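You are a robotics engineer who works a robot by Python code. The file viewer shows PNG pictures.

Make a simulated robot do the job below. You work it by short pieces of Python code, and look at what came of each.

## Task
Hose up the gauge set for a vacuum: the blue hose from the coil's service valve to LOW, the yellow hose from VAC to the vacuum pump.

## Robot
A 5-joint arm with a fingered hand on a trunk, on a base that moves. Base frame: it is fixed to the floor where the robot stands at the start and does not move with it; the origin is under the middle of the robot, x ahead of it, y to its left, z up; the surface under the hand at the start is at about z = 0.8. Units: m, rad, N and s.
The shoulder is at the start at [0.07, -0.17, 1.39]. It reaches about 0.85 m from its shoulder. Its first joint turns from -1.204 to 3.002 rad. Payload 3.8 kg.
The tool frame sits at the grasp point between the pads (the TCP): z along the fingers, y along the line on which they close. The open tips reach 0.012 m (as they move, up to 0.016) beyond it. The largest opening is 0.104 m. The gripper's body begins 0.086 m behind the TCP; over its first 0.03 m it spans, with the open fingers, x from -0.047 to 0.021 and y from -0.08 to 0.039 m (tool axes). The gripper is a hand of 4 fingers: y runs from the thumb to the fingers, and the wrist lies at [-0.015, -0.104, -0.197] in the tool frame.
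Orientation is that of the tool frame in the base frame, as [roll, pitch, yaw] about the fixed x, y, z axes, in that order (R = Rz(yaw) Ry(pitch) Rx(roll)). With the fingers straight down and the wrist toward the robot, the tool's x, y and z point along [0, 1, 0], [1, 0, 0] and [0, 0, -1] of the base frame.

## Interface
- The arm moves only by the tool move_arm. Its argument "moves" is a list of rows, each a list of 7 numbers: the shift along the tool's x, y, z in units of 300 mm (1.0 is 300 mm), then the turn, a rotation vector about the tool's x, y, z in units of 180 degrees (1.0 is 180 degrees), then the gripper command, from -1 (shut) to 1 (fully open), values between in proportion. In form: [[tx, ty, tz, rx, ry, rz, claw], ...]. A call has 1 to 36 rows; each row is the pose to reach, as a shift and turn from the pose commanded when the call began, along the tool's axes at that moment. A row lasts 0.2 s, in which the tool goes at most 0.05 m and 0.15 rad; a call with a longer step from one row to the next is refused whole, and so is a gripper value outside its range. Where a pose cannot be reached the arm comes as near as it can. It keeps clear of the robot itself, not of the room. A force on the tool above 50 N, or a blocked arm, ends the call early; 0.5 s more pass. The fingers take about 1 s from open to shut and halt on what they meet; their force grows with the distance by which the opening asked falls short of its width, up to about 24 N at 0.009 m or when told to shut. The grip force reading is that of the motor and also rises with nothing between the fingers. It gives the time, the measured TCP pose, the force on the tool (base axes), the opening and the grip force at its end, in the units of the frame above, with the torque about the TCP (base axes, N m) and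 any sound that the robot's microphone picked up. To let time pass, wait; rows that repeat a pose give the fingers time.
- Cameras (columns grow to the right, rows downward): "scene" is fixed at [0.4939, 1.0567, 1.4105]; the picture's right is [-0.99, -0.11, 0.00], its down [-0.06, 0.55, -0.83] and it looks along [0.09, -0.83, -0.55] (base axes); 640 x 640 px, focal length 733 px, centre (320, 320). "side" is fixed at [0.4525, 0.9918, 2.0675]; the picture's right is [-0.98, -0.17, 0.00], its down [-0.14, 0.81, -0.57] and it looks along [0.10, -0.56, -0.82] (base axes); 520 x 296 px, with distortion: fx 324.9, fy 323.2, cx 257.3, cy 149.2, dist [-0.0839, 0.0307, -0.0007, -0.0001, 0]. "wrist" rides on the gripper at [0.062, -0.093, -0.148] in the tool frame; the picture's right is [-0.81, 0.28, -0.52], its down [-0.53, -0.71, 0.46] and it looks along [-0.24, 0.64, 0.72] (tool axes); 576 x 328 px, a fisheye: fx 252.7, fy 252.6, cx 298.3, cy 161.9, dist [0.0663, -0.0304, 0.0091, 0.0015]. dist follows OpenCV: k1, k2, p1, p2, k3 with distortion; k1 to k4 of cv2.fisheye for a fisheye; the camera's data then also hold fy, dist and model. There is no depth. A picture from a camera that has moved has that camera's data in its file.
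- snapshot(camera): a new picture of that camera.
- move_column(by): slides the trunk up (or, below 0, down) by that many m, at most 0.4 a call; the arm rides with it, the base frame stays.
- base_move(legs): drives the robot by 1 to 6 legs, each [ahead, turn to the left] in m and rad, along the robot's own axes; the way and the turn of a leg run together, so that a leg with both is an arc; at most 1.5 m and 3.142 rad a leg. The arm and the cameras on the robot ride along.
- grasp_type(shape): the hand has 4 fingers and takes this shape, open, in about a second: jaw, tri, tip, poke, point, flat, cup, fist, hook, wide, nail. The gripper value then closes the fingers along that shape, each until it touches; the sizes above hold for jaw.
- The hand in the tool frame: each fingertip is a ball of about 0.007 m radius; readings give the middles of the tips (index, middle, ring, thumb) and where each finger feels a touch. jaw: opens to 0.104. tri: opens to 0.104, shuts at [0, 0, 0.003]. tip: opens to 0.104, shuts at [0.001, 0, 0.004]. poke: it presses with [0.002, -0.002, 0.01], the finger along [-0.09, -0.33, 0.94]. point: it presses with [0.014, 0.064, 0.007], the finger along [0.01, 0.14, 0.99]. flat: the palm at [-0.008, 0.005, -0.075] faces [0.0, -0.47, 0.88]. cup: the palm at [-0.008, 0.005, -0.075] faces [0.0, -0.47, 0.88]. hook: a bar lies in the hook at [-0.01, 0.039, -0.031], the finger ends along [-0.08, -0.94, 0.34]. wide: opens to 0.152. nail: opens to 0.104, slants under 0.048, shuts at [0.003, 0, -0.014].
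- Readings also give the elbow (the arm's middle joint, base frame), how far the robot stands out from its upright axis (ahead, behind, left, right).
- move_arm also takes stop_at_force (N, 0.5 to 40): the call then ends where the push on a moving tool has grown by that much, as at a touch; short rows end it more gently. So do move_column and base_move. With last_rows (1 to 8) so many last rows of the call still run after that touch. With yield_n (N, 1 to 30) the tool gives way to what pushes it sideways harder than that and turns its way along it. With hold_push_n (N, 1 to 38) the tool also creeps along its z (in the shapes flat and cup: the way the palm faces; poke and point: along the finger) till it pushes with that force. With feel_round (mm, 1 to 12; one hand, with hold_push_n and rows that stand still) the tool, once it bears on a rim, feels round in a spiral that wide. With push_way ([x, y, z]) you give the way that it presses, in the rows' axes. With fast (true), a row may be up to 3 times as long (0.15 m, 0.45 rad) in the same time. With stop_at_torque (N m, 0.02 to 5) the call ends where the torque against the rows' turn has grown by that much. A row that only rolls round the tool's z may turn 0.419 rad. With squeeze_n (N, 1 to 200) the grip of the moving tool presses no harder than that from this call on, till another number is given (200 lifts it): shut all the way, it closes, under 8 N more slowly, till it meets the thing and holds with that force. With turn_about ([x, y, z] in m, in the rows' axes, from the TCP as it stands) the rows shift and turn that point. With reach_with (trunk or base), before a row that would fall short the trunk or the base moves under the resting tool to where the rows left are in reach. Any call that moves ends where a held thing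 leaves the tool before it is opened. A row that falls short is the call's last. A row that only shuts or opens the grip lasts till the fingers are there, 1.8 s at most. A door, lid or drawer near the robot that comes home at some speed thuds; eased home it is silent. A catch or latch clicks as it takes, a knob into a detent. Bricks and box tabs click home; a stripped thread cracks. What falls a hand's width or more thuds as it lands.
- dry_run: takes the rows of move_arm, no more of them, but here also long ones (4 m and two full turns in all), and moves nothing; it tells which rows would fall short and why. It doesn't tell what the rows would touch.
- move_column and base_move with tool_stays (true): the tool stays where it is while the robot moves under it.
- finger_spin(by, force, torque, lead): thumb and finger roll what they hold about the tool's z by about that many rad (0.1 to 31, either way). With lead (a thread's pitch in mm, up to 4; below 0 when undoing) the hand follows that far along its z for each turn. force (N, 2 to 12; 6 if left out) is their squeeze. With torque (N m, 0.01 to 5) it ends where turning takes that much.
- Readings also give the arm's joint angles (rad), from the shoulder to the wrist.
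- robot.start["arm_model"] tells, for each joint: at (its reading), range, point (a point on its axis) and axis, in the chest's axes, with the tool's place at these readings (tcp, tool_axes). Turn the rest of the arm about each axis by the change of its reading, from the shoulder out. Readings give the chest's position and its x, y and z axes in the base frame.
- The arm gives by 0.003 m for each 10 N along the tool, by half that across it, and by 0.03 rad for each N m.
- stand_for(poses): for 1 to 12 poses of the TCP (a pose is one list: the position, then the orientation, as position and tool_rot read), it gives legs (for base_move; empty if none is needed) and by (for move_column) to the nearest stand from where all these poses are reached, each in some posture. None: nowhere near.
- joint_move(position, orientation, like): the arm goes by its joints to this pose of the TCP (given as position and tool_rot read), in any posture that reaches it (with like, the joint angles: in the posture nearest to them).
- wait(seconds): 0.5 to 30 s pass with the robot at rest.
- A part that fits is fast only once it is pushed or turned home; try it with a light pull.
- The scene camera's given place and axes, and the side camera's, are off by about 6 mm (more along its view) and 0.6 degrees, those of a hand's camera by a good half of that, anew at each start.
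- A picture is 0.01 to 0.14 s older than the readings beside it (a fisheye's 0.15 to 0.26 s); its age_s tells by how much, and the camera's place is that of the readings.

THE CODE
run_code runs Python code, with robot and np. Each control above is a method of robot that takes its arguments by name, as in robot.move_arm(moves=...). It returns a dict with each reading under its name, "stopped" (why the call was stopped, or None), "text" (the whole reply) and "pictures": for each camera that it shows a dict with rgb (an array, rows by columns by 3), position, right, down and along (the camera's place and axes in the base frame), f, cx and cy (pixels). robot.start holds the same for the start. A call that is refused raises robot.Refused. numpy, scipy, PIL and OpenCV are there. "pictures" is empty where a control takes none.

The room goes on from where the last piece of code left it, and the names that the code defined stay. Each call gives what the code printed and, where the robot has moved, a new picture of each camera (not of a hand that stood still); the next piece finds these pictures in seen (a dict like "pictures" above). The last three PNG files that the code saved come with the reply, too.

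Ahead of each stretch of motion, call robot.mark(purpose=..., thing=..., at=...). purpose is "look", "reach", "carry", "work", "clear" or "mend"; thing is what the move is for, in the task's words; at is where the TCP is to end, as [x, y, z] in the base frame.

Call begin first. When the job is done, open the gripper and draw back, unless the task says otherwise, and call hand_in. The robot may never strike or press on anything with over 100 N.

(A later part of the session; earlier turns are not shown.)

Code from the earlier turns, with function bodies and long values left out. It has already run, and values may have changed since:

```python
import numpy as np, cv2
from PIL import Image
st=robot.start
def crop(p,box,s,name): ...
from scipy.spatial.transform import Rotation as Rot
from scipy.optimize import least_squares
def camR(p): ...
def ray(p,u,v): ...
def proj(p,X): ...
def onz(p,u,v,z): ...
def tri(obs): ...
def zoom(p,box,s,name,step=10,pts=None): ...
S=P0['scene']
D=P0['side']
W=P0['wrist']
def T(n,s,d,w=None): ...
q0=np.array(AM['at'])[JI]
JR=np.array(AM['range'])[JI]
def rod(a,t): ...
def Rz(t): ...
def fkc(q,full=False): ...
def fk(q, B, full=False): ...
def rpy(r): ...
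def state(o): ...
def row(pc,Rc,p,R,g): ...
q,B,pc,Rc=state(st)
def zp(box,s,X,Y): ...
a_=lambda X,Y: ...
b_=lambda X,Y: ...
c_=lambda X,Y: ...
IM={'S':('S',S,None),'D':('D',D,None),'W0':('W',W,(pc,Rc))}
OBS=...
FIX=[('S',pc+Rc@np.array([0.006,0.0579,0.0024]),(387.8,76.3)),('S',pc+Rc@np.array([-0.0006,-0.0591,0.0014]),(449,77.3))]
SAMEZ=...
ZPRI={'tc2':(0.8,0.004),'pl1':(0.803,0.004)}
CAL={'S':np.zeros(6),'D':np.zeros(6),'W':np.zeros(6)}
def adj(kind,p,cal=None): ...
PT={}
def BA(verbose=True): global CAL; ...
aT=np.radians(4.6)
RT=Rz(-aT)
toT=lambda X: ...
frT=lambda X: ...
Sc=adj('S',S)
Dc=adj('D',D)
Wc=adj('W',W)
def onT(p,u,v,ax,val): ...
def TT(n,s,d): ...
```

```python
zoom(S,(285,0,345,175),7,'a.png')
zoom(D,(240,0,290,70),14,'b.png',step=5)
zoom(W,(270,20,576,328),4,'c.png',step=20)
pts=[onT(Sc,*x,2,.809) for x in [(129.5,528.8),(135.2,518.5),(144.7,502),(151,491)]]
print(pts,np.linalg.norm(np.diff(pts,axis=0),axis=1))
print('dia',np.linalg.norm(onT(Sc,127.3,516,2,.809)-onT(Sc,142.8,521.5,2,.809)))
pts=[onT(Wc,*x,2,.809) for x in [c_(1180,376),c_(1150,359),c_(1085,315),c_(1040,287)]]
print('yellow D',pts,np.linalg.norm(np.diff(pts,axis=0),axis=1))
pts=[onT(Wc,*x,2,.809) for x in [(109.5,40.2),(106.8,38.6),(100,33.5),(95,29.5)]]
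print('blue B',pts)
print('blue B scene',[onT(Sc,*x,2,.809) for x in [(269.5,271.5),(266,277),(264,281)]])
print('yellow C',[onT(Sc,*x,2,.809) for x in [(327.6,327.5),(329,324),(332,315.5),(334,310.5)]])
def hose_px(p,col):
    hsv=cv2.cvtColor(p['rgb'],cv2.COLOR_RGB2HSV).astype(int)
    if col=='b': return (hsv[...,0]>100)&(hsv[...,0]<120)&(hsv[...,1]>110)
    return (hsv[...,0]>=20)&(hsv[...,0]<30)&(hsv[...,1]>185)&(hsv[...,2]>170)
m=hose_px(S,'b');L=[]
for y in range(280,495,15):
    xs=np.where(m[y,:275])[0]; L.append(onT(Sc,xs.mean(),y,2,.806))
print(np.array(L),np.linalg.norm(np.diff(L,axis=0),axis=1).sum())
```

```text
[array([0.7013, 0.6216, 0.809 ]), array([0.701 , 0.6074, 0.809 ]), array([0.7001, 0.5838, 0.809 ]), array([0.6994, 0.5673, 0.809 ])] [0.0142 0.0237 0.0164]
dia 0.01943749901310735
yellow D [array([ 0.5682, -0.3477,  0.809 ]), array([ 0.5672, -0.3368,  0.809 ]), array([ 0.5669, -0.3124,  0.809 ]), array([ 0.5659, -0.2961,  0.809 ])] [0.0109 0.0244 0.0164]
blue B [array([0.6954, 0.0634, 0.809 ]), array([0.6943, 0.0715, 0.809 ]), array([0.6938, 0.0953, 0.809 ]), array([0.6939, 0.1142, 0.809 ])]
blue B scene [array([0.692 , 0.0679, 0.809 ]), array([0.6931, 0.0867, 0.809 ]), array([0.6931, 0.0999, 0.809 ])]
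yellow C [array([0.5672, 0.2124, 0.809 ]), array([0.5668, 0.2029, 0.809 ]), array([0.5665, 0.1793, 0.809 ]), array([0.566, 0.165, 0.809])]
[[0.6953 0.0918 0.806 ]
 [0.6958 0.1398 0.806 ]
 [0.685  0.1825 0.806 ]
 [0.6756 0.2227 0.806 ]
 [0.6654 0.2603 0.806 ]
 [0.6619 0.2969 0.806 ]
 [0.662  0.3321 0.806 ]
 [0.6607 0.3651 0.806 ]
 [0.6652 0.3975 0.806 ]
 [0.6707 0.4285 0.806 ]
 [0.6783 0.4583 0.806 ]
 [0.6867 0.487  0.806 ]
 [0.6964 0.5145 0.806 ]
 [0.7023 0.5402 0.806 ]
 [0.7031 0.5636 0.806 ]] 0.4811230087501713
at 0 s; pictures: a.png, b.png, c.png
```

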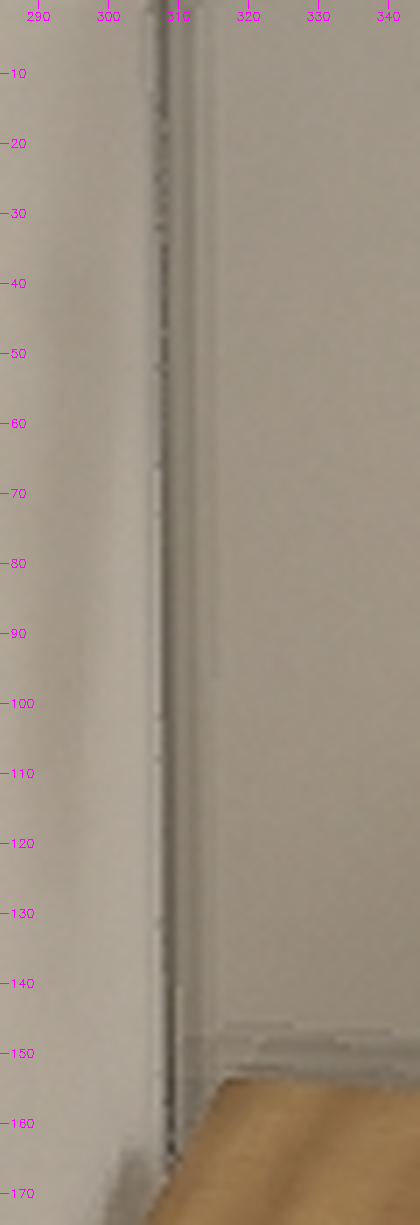

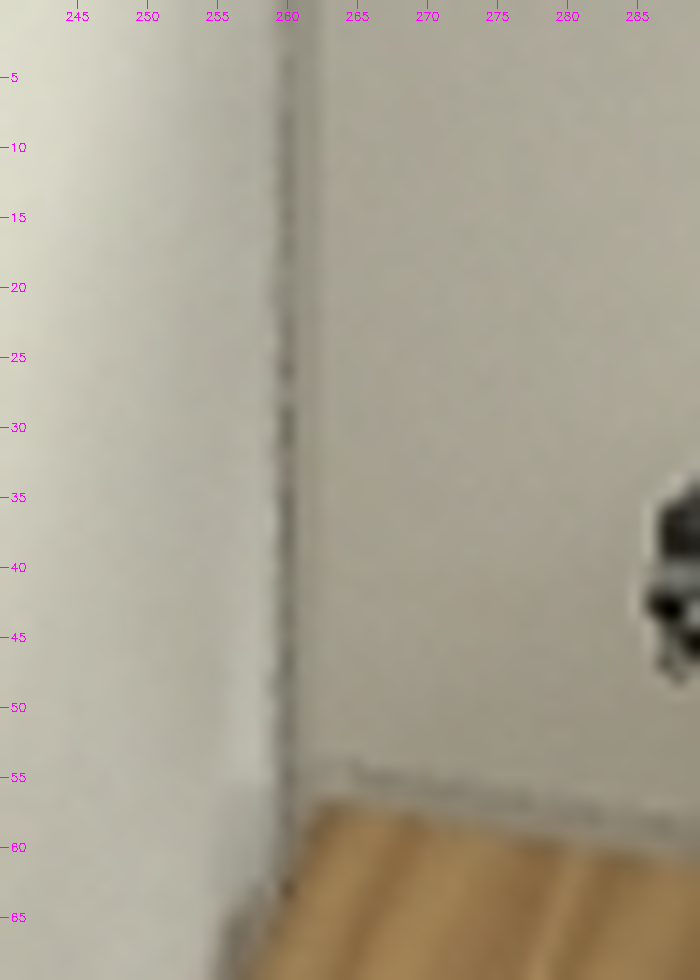

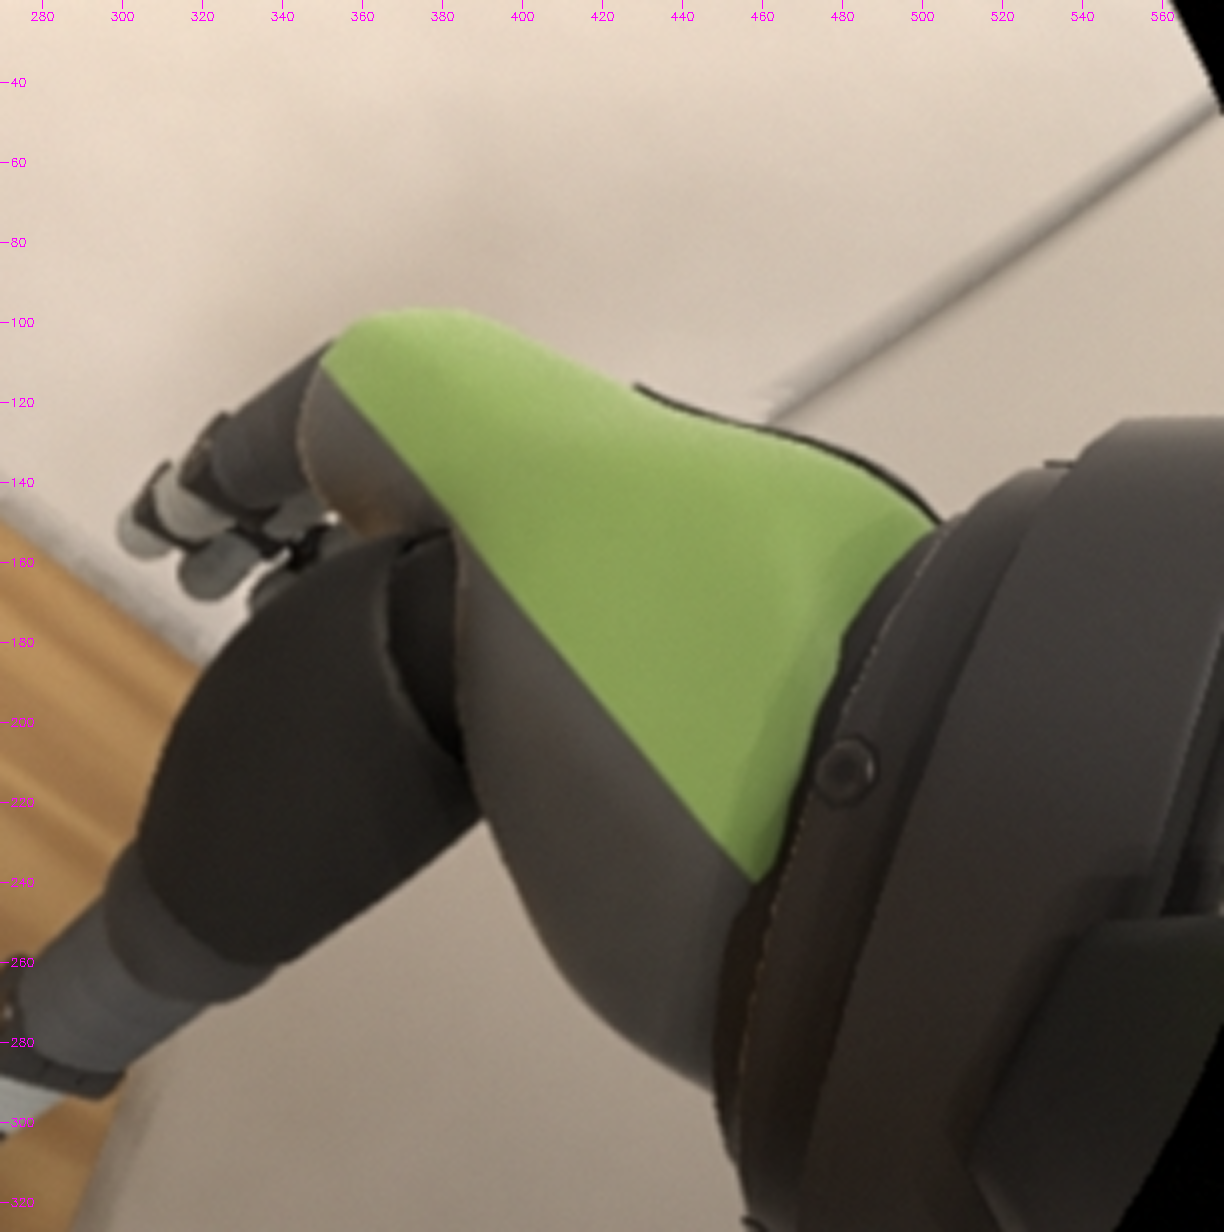

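```python
def vline(p,u,v):
    o,d=ray(p,u,v);o=toT(o)[:2];d=toT(d)[:2];return o,d/np.linalg.norm(d)
def isect(a,b):
    t=np.linalg.solve(np.c_[a[1],-b[1]],b[0]-a[0]);return a[0]+t[0]*a[1]
for sw in [(462,123),(520,82),(570,45)]:
    print(isect(vline(Sc,308,80),vline(Wc,*sw)),isect(vline(Dc,260,30),vline(Wc,*sw)))
# wrist-size measurement in the side view
zoom(D,(280,0,350,60),16,'a.png',step=5,pts=proj(Dc,np.r_[fk(q0,B,True)[2][2:],[W['position']]]))
```

```text
[ 0.7504 -0.5293] [ 0.7485 -0.528 ]
[ 0.75   -0.5273] [ 0.748 -0.526]
[ 0.7501 -0.5276] [ 0.7481 -0.5263]
at 0 s; pictures: a.png
```

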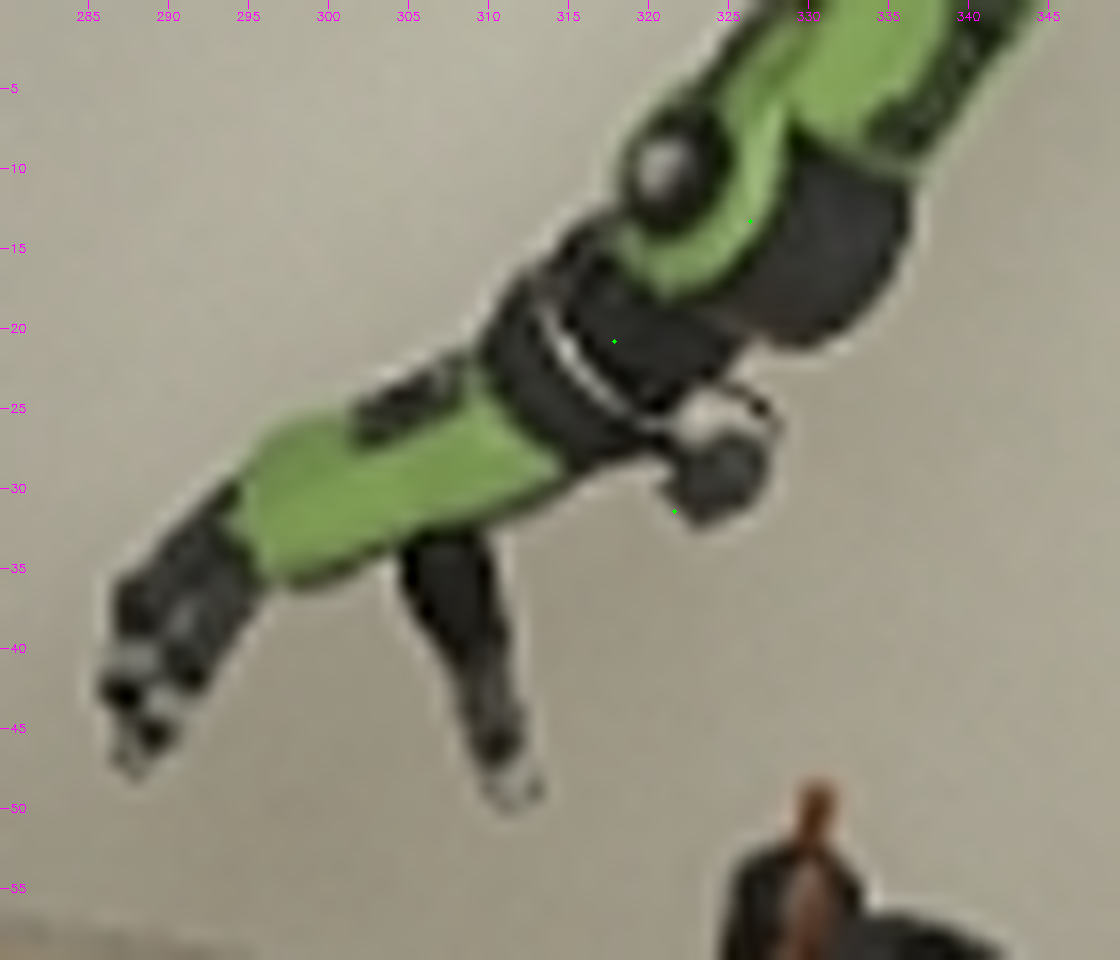

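```python
from scipy.optimize import minimize
def seg(a,b,ra,rb,n): 
    t=np.linspace(0,1,n)[:,None];return np.c_[np.array(a)*(1-t)+np.array(b)*t,ra*(1-t)+rb*t]
def handS(w=0.018):
    h=w/2+.007
    L=[seg([.006,h,.004],[.010,.022+.45*h,-.037],.0075,.009,5),seg([.010,.022+.45*h,-.037],[.012,.027,-.085],.009,.012,4),
       seg([-.011,h,.004],[-.012,.027+.5*h,-.037],.0075,.009,5),seg([-.012,.027+.5*h,-.037],[-.012,.027,-.085],.009,.012,4),
       seg([0,-h,.003],[0,-.017-.45*h,-.05],.008,.010,5),seg([0,-.017-.45*h,-.05],[0,-.035,-.10],.012,.017,4),
       seg([-.035,.027,-.085],[-.033,.02,-.04],.012,.012,3),seg([-.033,.02,-.04],[-.03,-.01,-.05],.011,.011,2),
       seg([.006,.02,-.095],[.0,-.055,-.135],.016,.021,5),seg([-.031,.02,-.095],[-.027,-.055,-.135],.016,.02,5),
       seg([-.015,-.06,-.138],[-.015,-.085,-.171],.03,.03,3),
       [[.065,-.101,-.157,.021]],seg([.02,-.08,-.16],[.06,-.11,-.17],.008,.008,3)]
    return np.vstack(L)
HS=handS()
def sbox(P,lo,hi):
    c=(np.array(lo)+hi)/2;h=(np.array(hi)-lo)/2;d=np.abs(P-c)-h
    return np.linalg.norm(np.maximum(d,0),axis=1)+np.minimum(d.max(1),0)
def scyl(P,u0,u1,v,z,r):
    d=np.c_[np.hypot(P[:,1]-v,P[:,2]-z)-r,np.abs(P[:,0]-(u0+u1)/2)-(u1-u0)/2]
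    return np.linalg.norm(np.maximum(d,0),axis=1)+np.minimum(d.max(1),0)
bd=np.array([.391-.2386,0,1.0705-.8102]);bl=np.linalg.norm(bd);bd/=bl;bn=np.array([bd[2],0,-bd[0]])
PORT={'valve':np.array([.4825,.3273,.8715]),'HIGH':np.array([.4825,.5047,.8715]),'VAC':np.array([.4825,.548,.8715]),'LOW':np.array([.4825,.592,.8715]),'pump':np.array([.475,.6925,.8715])}
def env(P,skip=(),plugs=()):
    Q=P-[.2386,0,.8102];Qb=np.c_[Q@bd,P[:,1],Q@bn]
    gx=np.c_[(P[:,0]-.4216)*.956+(P[:,2]-.8075)*.292,np.abs(P[:,1]-.556)-.003,-Qb[:,2]]
    E={'table':sbox(P,[.148,-.51,.75],[.727,1.3,.801]),'wall':.747-P[:,0],'wall2':P[:,1]+.527,
    'board':sbox(Qb,[0,.473,-.001],[bl,.95,.005]),'foot':sbox(P,[.235,.473,.8],[.4315,.95,.8075]),
    'gus':np.linalg.norm(np.maximum(gx,0),axis=1)+np.minimum(gx.max(1),0),
    'coil':sbox(P,[.5625,.262,.8],[.602,.435,.984]),'cplate':sbox(P,[.49,.26,.8],[.624,.43,.811]),
    'vbody':sbox(P,[.5,.314,.81],[.527,.341,.905]),'mani':sbox(P,[.501,.48,.8],[.531,.616,.908]),
    'g1':scyl(P,.503,.531,.511,.955,.036),'g2':scyl(P,.503,.531,.587,.955,.036),
    'pumpb':sbox(P,[.493,.662,.8],[.6,.95,.932]),'knob':sbox(P,[.54,.68,.9],[.566,.705,.954]),'handle':sbox(P,[.535,.73,.9],[.56,.9,.985]),
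    'comp':sbox(P,[.23,-.42,.8],[.38,-.28,1.04]),'tray':sbox(P,[.17,-.232,.8],[.457,-.08,.84]),'studs':sbox(P,[.2,-.04,.8],[.39,.18,.86])}
    for n,p in PORT.items():
        if n not in skip: E['p'+n]=scyl(P,p[0]-(.045 if n in plugs else 0),p[0]+.018,p[1],p[2],.01)
    for s in skip: E.pop(s,None)
    return E
def body(q,B,HSx=None):
    # B in T frame ; returns spheres in T frame
    p,R,pts,axs=fk(q,B,True);H=HS if HSx is None else HSx
    Rb=Rz(B[3])
    L=[np.c_[H[:,:3]@R.T+p,H[:,3]],seg(pts[3]-axs[3]*.015,pts[3]+axs[3]*.015,.034,.034,3),seg(pts[3],pts[2],.034,.046,7),seg(pts[2],pts[1],.05,.055,6)]
    ch=np.array([[.03,y,z,.09] for y in(-.04,.04) for z in (-.1,0)]+[[x,y,-.6,.05] for x in(-.1,-.14) for y in(-.09,.09)])
    c=np.c_[ch[:,:3]@Rb.T+B[:3],ch[:,3]];c[4:,2]=.78
    return np.vstack(L+[c]),p,R
def clear(q,B,skip=(),plugs=(),HSx=None,det=False):
    Sx,p,R=body(q,B,HSx);E=env(Sx[:,:3],skip,plugs)
    if det: return sorted([(round(float((d-Sx[:,3]).min()),4),n,int((d-Sx[:,3]).argmin())) for n,d in E.items()])[:4]
    return np.min(list(E.values()),axis=0)-Sx[:,3]
def plugT(g,d,sg=1):
    a=np.array([sg*np.cos(g),0,-np.sin(g)]);return np.array([0,0,.003])+a*d,a
# hand-only clearance against roll phi, grip tilt g, grip distance d
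def handpose(port,back,phi,g,d,sg=1):
    f,a=plugT(g,d,sg)
    R=np.array([[sg,0,0],[0,-sg,0],[0,0,-1.]])
    R=Rot.align_vectors([[1,0,0]],[R@a])[0].as_matrix()@R
    R=rod([1,0,0],phi)@R
    return PORT[port]-[back,0,0]-R@f,R
def hclear(p,R,skip,plugs):
    H=np.vstack([HS,[[-.015,-.1045,-.197,.042]]]);P=H[:,:3]@R.T+p;E=env(P,skip,plugs)
    return min((round(float((d-H[:,3]).min()),4),n) for n,d in E.items())
print(len(HS))
for port,pl in (('LOW',()),('VAC',('LOW',)),('pump',('LOW','VAC'))):
  for sg in (1,-1):
    print(port,sg)
    for phi in range(-40,101,10):
        best=max((min(hclear(*handpose(port,b,np.radians(phi),np.radians(g),d,sg),(port,),pl) for b in (0,.018)),g,d) for g in (-20,-10,-5,0,5,10) for d in (.014,.02))
        if best[0][0]>0.002: print('  ',phi,best)
```

```text
49
LOW 1
   -30 ((0.0035, 'board'), -10, 0.014)
   -10 ((0.0025, 'handle'), 5, 0.02)
   0 ((0.0089, 'g2'), 5, 0.02)
   10 ((0.0087, 'g2'), 5, 0.02)
   20 ((0.005, 'pVAC'), 5, 0.02)
   30 ((0.0028, 'board'), 0, 0.02)
LOW -1
   20 ((0.0035, 'g2'), -10, 0.02)
   30 ((0.0112, 'gus'), -20, 0.02)
   40 ((0.0113, 'gus'), -20, 0.02)
   50 ((0.0102, 'gus'), -20, 0.02)
   60 ((0.007, 'pVAC'), -20, 0.02)
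VAC 1
   -20 ((0.0049, 'pLOW'), 5, 0.02)
   -10 ((0.0074, 'pLOW'), 5, 0.02)
   0 ((0.0089, 'g1'), 5, 0.02)
   10 ((0.0083, 'pHIGH'), 5, 0.02)
   20 ((0.0048, 'pHIGH'), 5, 0.02)
   30 ((0.0028, 'board'), 0, 0.02)
   60 ((0.0045, 'pHIGH'), -5, 0.02)
   70 ((0.012, 'board'), -20, 0.02)
   80 ((0.0161, 'pHIGH'), -20, 0.02)
   90 ((0.0162, 'pHIGH'), -10, 0.02)
   100 ((0.0111, 'foot'), -20, 0.02)
VAC -1
   10 ((0.0099, 'pLOW'), -20, 0.02)
   20 ((0.0106, 'pLOW'), -20, 0.02)
   30 ((0.0117, 'pLOW'), -20, 0.02)
   40 ((0.0122, 'g1'), -20, 0.02)
   50 ((0.0122, 'g1'), -20, 0.02)
   60 ((0.0073, 'pHIGH'), -20, 0.02)
pump 1
   -30 ((0.0051, 'board'), -5, 0.02)
   0 ((0.0065, 'pumpb'), 5, 0.014)
   10 ((0.0066, 'pumpb'), 5, 0.014)
   20 ((0.0129, 'pumpb'), 10, 0.02)
   30 ((0.0119, 'g2'), 5, 0.014)
   40 ((0.0109, 'g2'), 5, 0.014)
   50 ((0.0084, 'mani'), 5, 0.014)
pump -1
at 0 s; pictures: none, as the robot has not moved
```

```python
import time
ZMAX=1.3888+.098-.003
QLO=JR[:,0]+.05;QHI=JR[:,1]-.05
def ik_plug(q,B,f,a,P,A,it=30):
    # put tool point f at P with tool axis a along A (5 dof). Newton.
    q=np.array(q,float)
    for _ in range(it):
        p,R,pts,axs=fk(q,B,True);x=p+R@f;d=R@a
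        e=np.r_[P-x,0.2*(A-d)]
        if np.abs(e).max()<1e-6:break
        J=np.vstack([np.cross(axs,x-pts).T,0.2*np.cross(axs,d).T])
        dq=np.linalg.solve(J.T@J+1e-6*np.eye(5),J.T@e);n=np.abs(dq).max()
        q=q+dq*min(1,.3/n)
    return q,np.abs(e).max()
def phi_of(R,sg=1): 
    z=R[:,2];return np.degrees(np.arctan2(z[1],-z[2]))
def optport(port,pl,sg,x0,gfix=None,dfix=None):
    def un(x): return x[:5],x[5:9],x[9],x[10]
    def eq(x):
        q,B,g,d=un(x);f,a=plugT(g,d,sg);p,R=fk(q,B);return np.r_[(p+R@f-PORT[port])*10,(R@a)[1:]]
    def ineq(x):
        q,B,g,d=un(x);f,a=plugT(g,d,sg)
        q2,e=ik_plug(q,B,f,a,PORT[port]-[.018,0,0],np.array([1.,0,0]),4)
        return np.r_[(np.r_[clear(q,B,(port,),pl),clear(q2,B,(port,),pl)]-x[11])*10,(fk(q,B)[1]@a)[0]-.5,.15-np.abs(q2-q).max()]
    bnds=list(zip(QLO,QHI))+[(-.4,.25),(-.2,1.3),(1.0,ZMAX),(-1.6,2.2),(-.18,.18) if gfix is None else (gfix,gfix),(.013,.021) if dfix is None else (dfix,dfix),(-.1,.03)]
    s=minimize(lambda x:-x[11]*10,x0,jac=lambda x:np.r_[np.zeros(11),-10],constraints=[{'type':'eq','fun':eq},{'type':'ineq','fun':ineq}],bounds=bnds,method='SLSQP',options={'maxiter':40,'ftol':1e-4})
    return s.x,np.abs(eq(s.x)).max(),ineq(s.x).min()
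# sample: for a wanted hand orientation solve arm angles+heading, then the base follows
rng=np.random.default_rng(0)
def sample_stands(p,R,n=300):
    out=[]
    for _ in range(n):
        q=rng.uniform(QLO,QHI);th=rng.uniform(-1.6,2.2)
        for it in range(25):
            pp,RR,pts,axs=fk(q,np.array([0,0,0,th]),True);e=Rot.from_matrix(R@RR.T).as_rotvec()
            if np.linalg.norm(e)<1e-4:break
            J=axs.T;dq=J.T@np.linalg.solve(J@J.T+1e-4*np.eye(3),e);q=np.clip(q+dq*min(1,.5/np.abs(dq).max()),QLO,QHI)
        else: continue
        B=np.r_[p-pp,th]
        if B[2]<ZMAX and B[2]>1.0 and B[0]<.25: out.append((q,B))
    return out
t=time.time()
for port,pl in (('LOW',()),):
  for sg,phi,g in ((1,0,5),(1,10,5),(1,20,5),(1,30,3),(1,50,4),(-1,30,-15),(-1,40,-15)):
    p,R=handpose(port,.018,np.radians(phi),np.radians(g),.02,sg)
    L=sorted([(clear(q,B,(port,),pl).min(),q,B) for q,B in sample_stands(p,R,500)],key=lambda x:-x[0])
    print(port,sg,phi,len(L),sum(l[0]>0.002 for l in L))
    for c,q,B in L[:4]: print('   ',round(c,4),np.round(q,2),np.round(B,2),clear(q,B,(port,),pl,det=True)[0])
print(time.time()-t)
```

```text
LOW 1 0 31 3
    0.011 [ 0.49  0.75  0.08 -0.64  1.33] [0.04 1.23 1.46 0.17] (0.011, 'board', 53)
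    0.0074 [ 0.54  0.78  0.08 -0.72  1.35] [-0.01  1.2   1.44  0.25] (0.0074, 'board', 53)
    0.0066 [ 0.53  0.77  0.14 -0.73  1.31] [0.01 1.23 1.44 0.19] (0.0066, 'board', 53)
    -0.0045 [ 0.29  0.66  0.62 -1.16  1.68] [-0.1   1.04  1.47  0.41] (-0.0045, 'board', 53)
LOW 1 10 36 10
    0.0134 [ 0.71  0.65  0.11 -0.97  1.44] [-0.14  1.02  1.44  0.37] (0.0134, 'gus', 29)
    0.0134 [ 0.68  0.57  0.08 -0.64  0.95] [ 0.16  1.25  1.48 -0.25] (0.0134, 'gus', 29)
    0.0134 [ 0.66  0.62  0.08 -0.9   1.5 ] [-0.12  1.    1.48  0.38] (0.0134, 'gus', 29)
    0.01 [ 0.91  0.7   0.19 -0.97  0.86] [ 0.05  1.29  1.34 -0.13] (0.01, 'board', 53)
LOW 1 20 46 11
    0.0113 [ 0.99  0.58  0.14 -1.2   1.28] [-0.19  0.99  1.35  0.25] (0.0113, 'gus', 29)
    0.0113 [ 0.82  0.45  0.25 -1.04  1.06] [-0.01  1.13  1.43 -0.15] (0.0113, 'gus', 29)
    0.0113 [ 1.12  0.52  0.13 -1.08  0.53] [ 0.21  1.33  1.3  -0.55] (0.0113, 'gus', 29)
    0.0113 [ 1.17  0.7   0.08 -1.17  0.71] [ 0.04  1.28  1.26 -0.18] (0.0113, 'gus', 29)
LOW 1 30 49 5
    0.0076 [ 0.83  0.07  0.52 -1.47  2.39] [-0.1   0.23  1.4   0.91] (0.0076, 'gus', 29)
    0.0076 [ 0.8   0.18  0.41 -1.25  1.52] [-0.17  0.79  1.43  0.11] (0.0076, 'gus', 29)
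    0.0076 [ 1.27  0.37  0.08 -1.3   0.62] [ 0.12  1.26  1.25 -0.57] (0.0076, 'gus', 29)
    0.0076 [ 0.93  0.2   0.08 -1.07  1.61] [-0.19  0.74  1.45  0.23] (0.0076, 'gus', 29)
LOW 1 50 45 2
    0.0044 [ 0.88 -0.26  0.43 -1.16  2.55] [0.03 0.07 1.36 0.84] (0.0044, 'board', 49)
    0.0043 [ 0.93 -0.27  0.08 -0.87  2.57] [0.07 0.08 1.42 0.84] (0.0043, 'board', 49)
    0.0005 [ 0.41 -0.2   0.93 -1.2   2.42] [0.06 0.18 1.47 0.83] (0.0005, 'board', 53)
    -0.0069 [ 0.88 -0.21  0.43 -1.51  0.8 ] [ 0.1   1.    1.37 -0.89] (-0.0069, 'table', 70)
LOW -1 30 100 44
    0.02 [-0.36  1.7   1.86  0.22  1.26] [-0.18  0.45  1.06  0.81] (0.02, 'board', 45)
    0.02 [-0.44  1.75  1.56 -0.25  1.62] [-0.11 -0.    1.06  1.62] (0.02, 'board', 45)
    0.02 [-1.1   1.24  1.7   0.86  0.24] [0.14 0.82 1.32 0.33] (0.02, 'board', 45)
    0.02 [-0.51  1.55  1.54  0.7   0.98] [-0.19  0.65  1.15  0.62] (0.02, 'board', 45)
LOW -1 40 90 47
    0.0191 [-0.28  1.4   1.82  0.1   1.11] [-0.18  0.33  1.09  1.01] (0.0191, 'gus', 8)
    0.0191 [-0.09  1.24  0.08  1.12  1.09] [-0.33  0.21  1.16  1.71] (0.0191, 'gus', 8)
    0.0191 [-0.44  1.11  1.74  0.28  0.78] [-0.14  0.41  1.22  0.95] (0.0191, 'gus', 8)
    0.0191 [-0.48  1.53  2.35  0.26  0.93] [0.03 0.62 1.08 0.29] (0.0191, 'gus', 8)
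36.647173166275024
at 0 s; pictures: none, as the robot has not moved
```

```python
robot.mark(purpose='reach',thing='blue hose',at=[0.746,0.537,0.812])
o=robot.grasp_type(shape='tri');print(o['text'])
s=robot.snapshot(camera='scene');print(s.keys())
zoom(s['pictures']['scene'],(360,0,490,100),9,'a.png')
w=robot.snapshot(camera='wrist');zoom(w['pictures']['wrist'],(240,80,480,328),4,'b.png',step=20)
```

```text
t: 0.9
position: [0.4671, -0.3947, 1.0284]
tool_rot: [3.141, 0.0, 1.57]
force: [0.8, 0.7, 0.2]
moment: [0.0, 0.01, 0.01]
gripper_width: 0.102
gripper_force: 0.0
shape: tri
fingertips: [[0.0095, 0.0582, 0.0029], [-0.009, 0.059, 0.0032], [-0.0253, -0.0075, -0.05], [-0.0006, -0.0591, 0.0014]]
joint angles: [-0.925, 2.08, 0.0, 1.899, 0.0, -0.328, 2.08]
elbow: [0.2202, -0.4672, 1.4665]
trunk travel left (down, up): [-0.842, 0.098]
robot x, y, heading: [0.0, 0.0041, 0.002]
stands out: [0.543, 0.272, 0.309, 0.54]
chest position: [0.0004, 0.0003, 1.3888]
chest axes: [[1.0, 0.0, 0.0], [0.0, 1.0, 0.0003], [0.0, -0.0003, 1.0]]
dict_keys(['stopped', 'text', 'taken', 'pictures'])
at 1 s; pictures: scene, wrist, side, a.png, b.png
```

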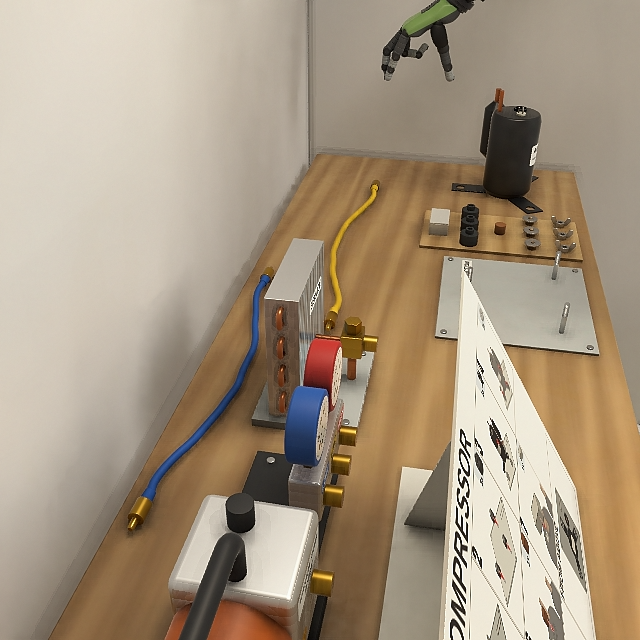

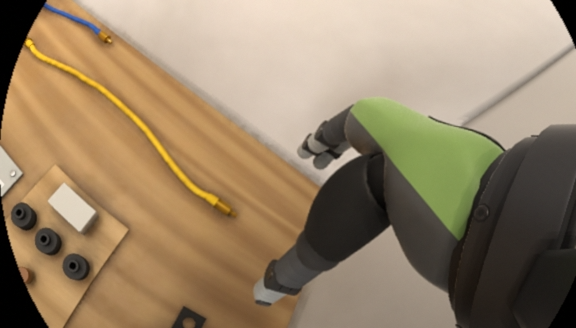

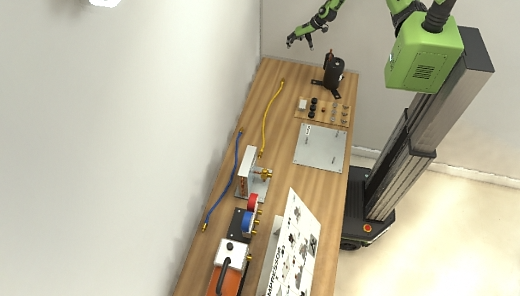

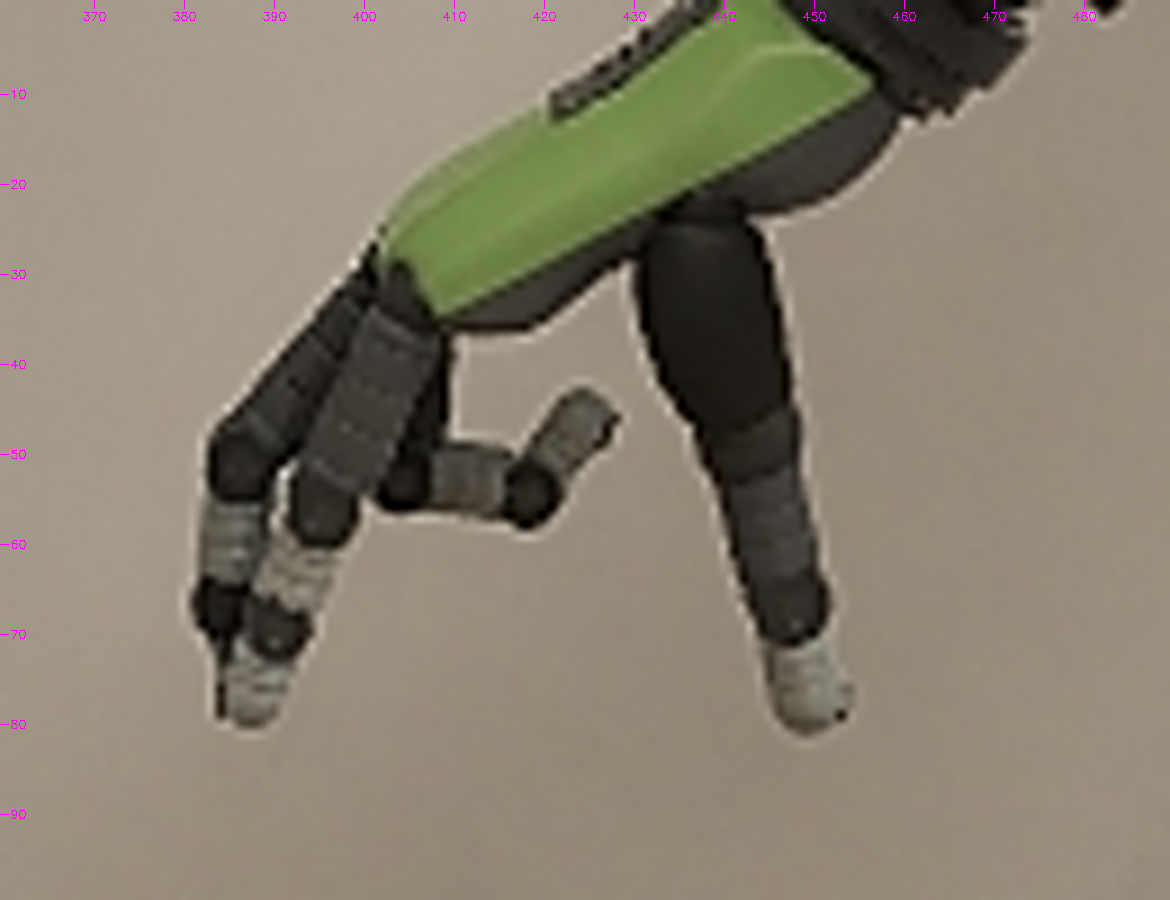

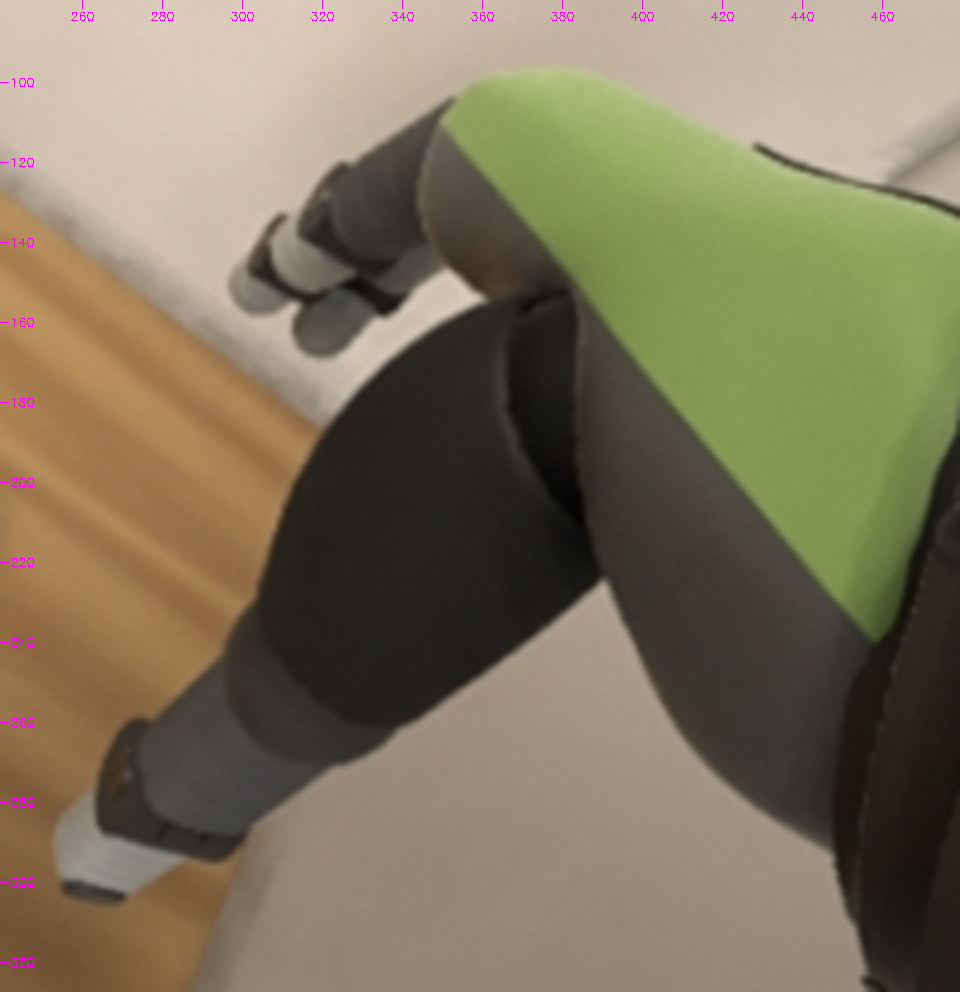

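```python
S1=adj('S',s['pictures']['scene']);W1=adj('W',w['pictures']['wrist'])
def ontool(p,u,v,x):
    o,d=ray(p,u,v);o=Rc.T@(o-pc);d=Rc.T@d;return o+d*(x-o[0])/d[0]
for n,uv,x in [('iMCP',(404,31),.012),('iPIP',(395.5,56.5),.011),('iDIP',(390.5,69.5),.01),('mPIP',(386,51),-.012),('mDIP',(384,67),-.01),('rPIP',(404,53),-.033),('rDIP',(418.7,54.5),-.028),('rtip',(424.5,46),-.025),('tbase',(437,27),0),('tmid',(443,47),0),('tIP',(447.5,67),0)]:
    print(n,ontool(S1,*uv,x))
print(Rc.T@(tri([(S1,395.5,56.5),(W1,327,133)])[0]-pc),Rc.T@(tri([(S1,390.5,69.5),(W1,310,144)])[0]-pc),Rc.T@(tri([(S1,447.5,67),(W1,283,275)])[0]-pc))
def handS(w=0.018):
    h=w/2+.007
    ip=[.011,.014+.5*h,-.037];mp=[-.012,.024+.6*h,-.04];tm=[0,-.015-.55*h,-.058]
    L=[seg([.0095,h,.003],ip,.0075,.008,5),seg(ip,[.012,.027,-.085],.009,.011,4),
       seg([-.009,h,.003],mp,.0075,.008,5),seg(mp,[-.012,.029,-.085],.009,.011,4),
       seg([0,-h,.002],tm,.009,.010,5),seg(tm,[0,-.035,-.10],.013,.016,4),
       seg([-.035,.025,-.08],[-.033,.03,-.034],.011,.008,3),seg([-.028,.002,-.032],[-.025,-.0075,-.05],.008,.008,2),
       seg([.006,.02,-.092],[.0,-.055,-.135],.016,.021,5),seg([-.031,.02,-.092],[-.027,-.055,-.135],.016,.02,5),
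       seg([-.015,-.06,-.138],[-.015,-.085,-.171],.03,.03,3),
       [[.065,-.101,-.157,.021]],seg([.02,-.08,-.16],[.06,-.11,-.17],.008,.008,3)]
    return np.vstack(L)
HS=handS()
def overlay(p,Sx,box,sc,name):
    x0,y0,x1,y1=box
    im=cv2.resize(np.ascontiguousarray(p['rgb'][y0:y1,x0:x1]),None,fx=sc,fy=sc,interpolation=cv2.INTER_CUBIC)
    uv=proj(p,Sx[:,:3]);dp=(Sx[:,:3]-p['position'])@p['along']
    for (u,v),r,d in zip(uv,Sx[:,3],dp): cv2.circle(im,(int((u-x0+.5)*sc),int((v-y0+.5)*sc)),int(r/d*p['f']*sc),(255,0,0),1)
    Image.fromarray(im).save(name)
Sx=body(q0,B,handS(.102))[0]
overlay(S1,Sx,(360,0,500,100),8,'a.png');overlay(Dc,Sx[:-4],(270,0,500,130),6,'b.png')
```

```text
iMCP [ 0.012   0.0323 -0.0825]
iPIP [ 0.011   0.0452 -0.036 ]
iDIP [ 0.01    0.0533 -0.0114]
mPIP [-0.012   0.0643 -0.0401]
mDIP [-0.01    0.0665 -0.0106]
rPIP [-0.033   0.0297 -0.0325]
rDIP [-0.028   0.0013 -0.0317]
rtip [-0.025  -0.0085 -0.0485]
tbase [ 0.     -0.0281 -0.0887]
tmid [ 0.     -0.0425 -0.0534]
tIP [ 0.     -0.0545 -0.0171]
[ 0.0115  0.0455 -0.0366] [ 0.0114  0.0532 -0.0117] [ 0.0022 -0.0533 -0.018 ]
at 1 s; pictures: a.png, b.png
```

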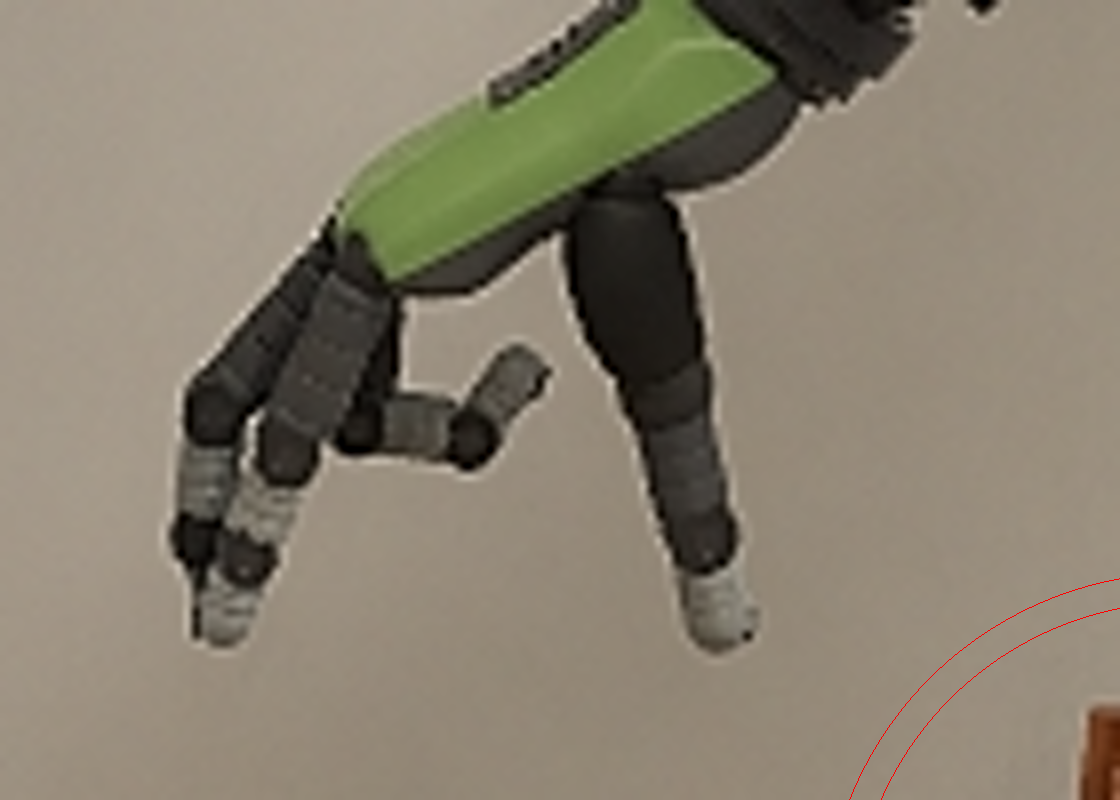

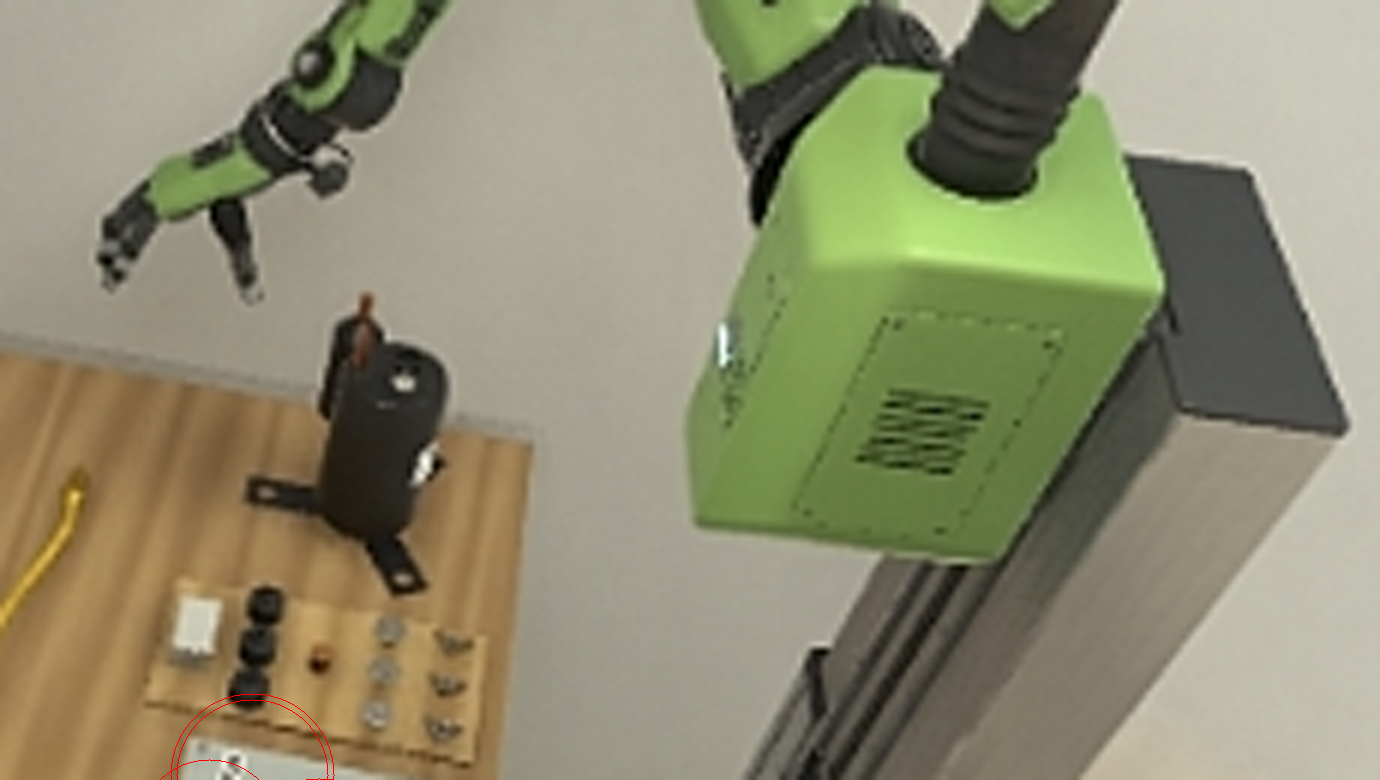

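```python
B0=state(st)[1]
Sx=body(q0,B0,handS(.102))[0]
overlay(S1,Sx[:-8],(360,0,500,100),8,'a.png');overlay(Dc,Sx[:-4],(270,0,500,130),6,'b.png')
def ony(p,u,v,y):
    o,d=ray(p,u,v);return o+d*(y-o[1])/d[1]
f_=lambda X,Y:zp((270,0),6,X,Y)
for y in (.08,.1,.12):
    print(y,[ony(Dc,*f_(*x),y) for x in [(695,522),(997,560),(1160,290),(810,268),(1183,412),(1348,432)]])
```

```text
0.08 [array([0.1358, 0.08  , 1.2604]), array([-0.0449,  0.08  ,  1.262 ]), array([-0.0438,  0.08  ,  1.4598]), array([0.133 , 0.08  , 1.4462]), array([-0.0932,  0.08  ,  1.3858]), array([-0.1827,  0.08  ,  1.387 ])]
0.1 [array([0.1426, 0.1   , 1.2782]), array([-0.0341,  0.1   ,  1.2798]), array([-0.0331,  0.1   ,  1.4733]), array([0.1399, 0.1   , 1.46  ]), array([-0.0814,  0.1   ,  1.4008]), array([-0.1689,  0.1   ,  1.402 ])]
0.12 [array([0.1494, 0.12  , 1.296 ]), array([-0.0233,  0.12  ,  1.2976]), array([-0.0223,  0.12  ,  1.4867]), array([0.1468, 0.12  , 1.4737]), array([-0.0695,  0.12  ,  1.4159]), array([-0.1551,  0.12  ,  1.4171])]
at 1 s; pictures: a.png, b.png
```

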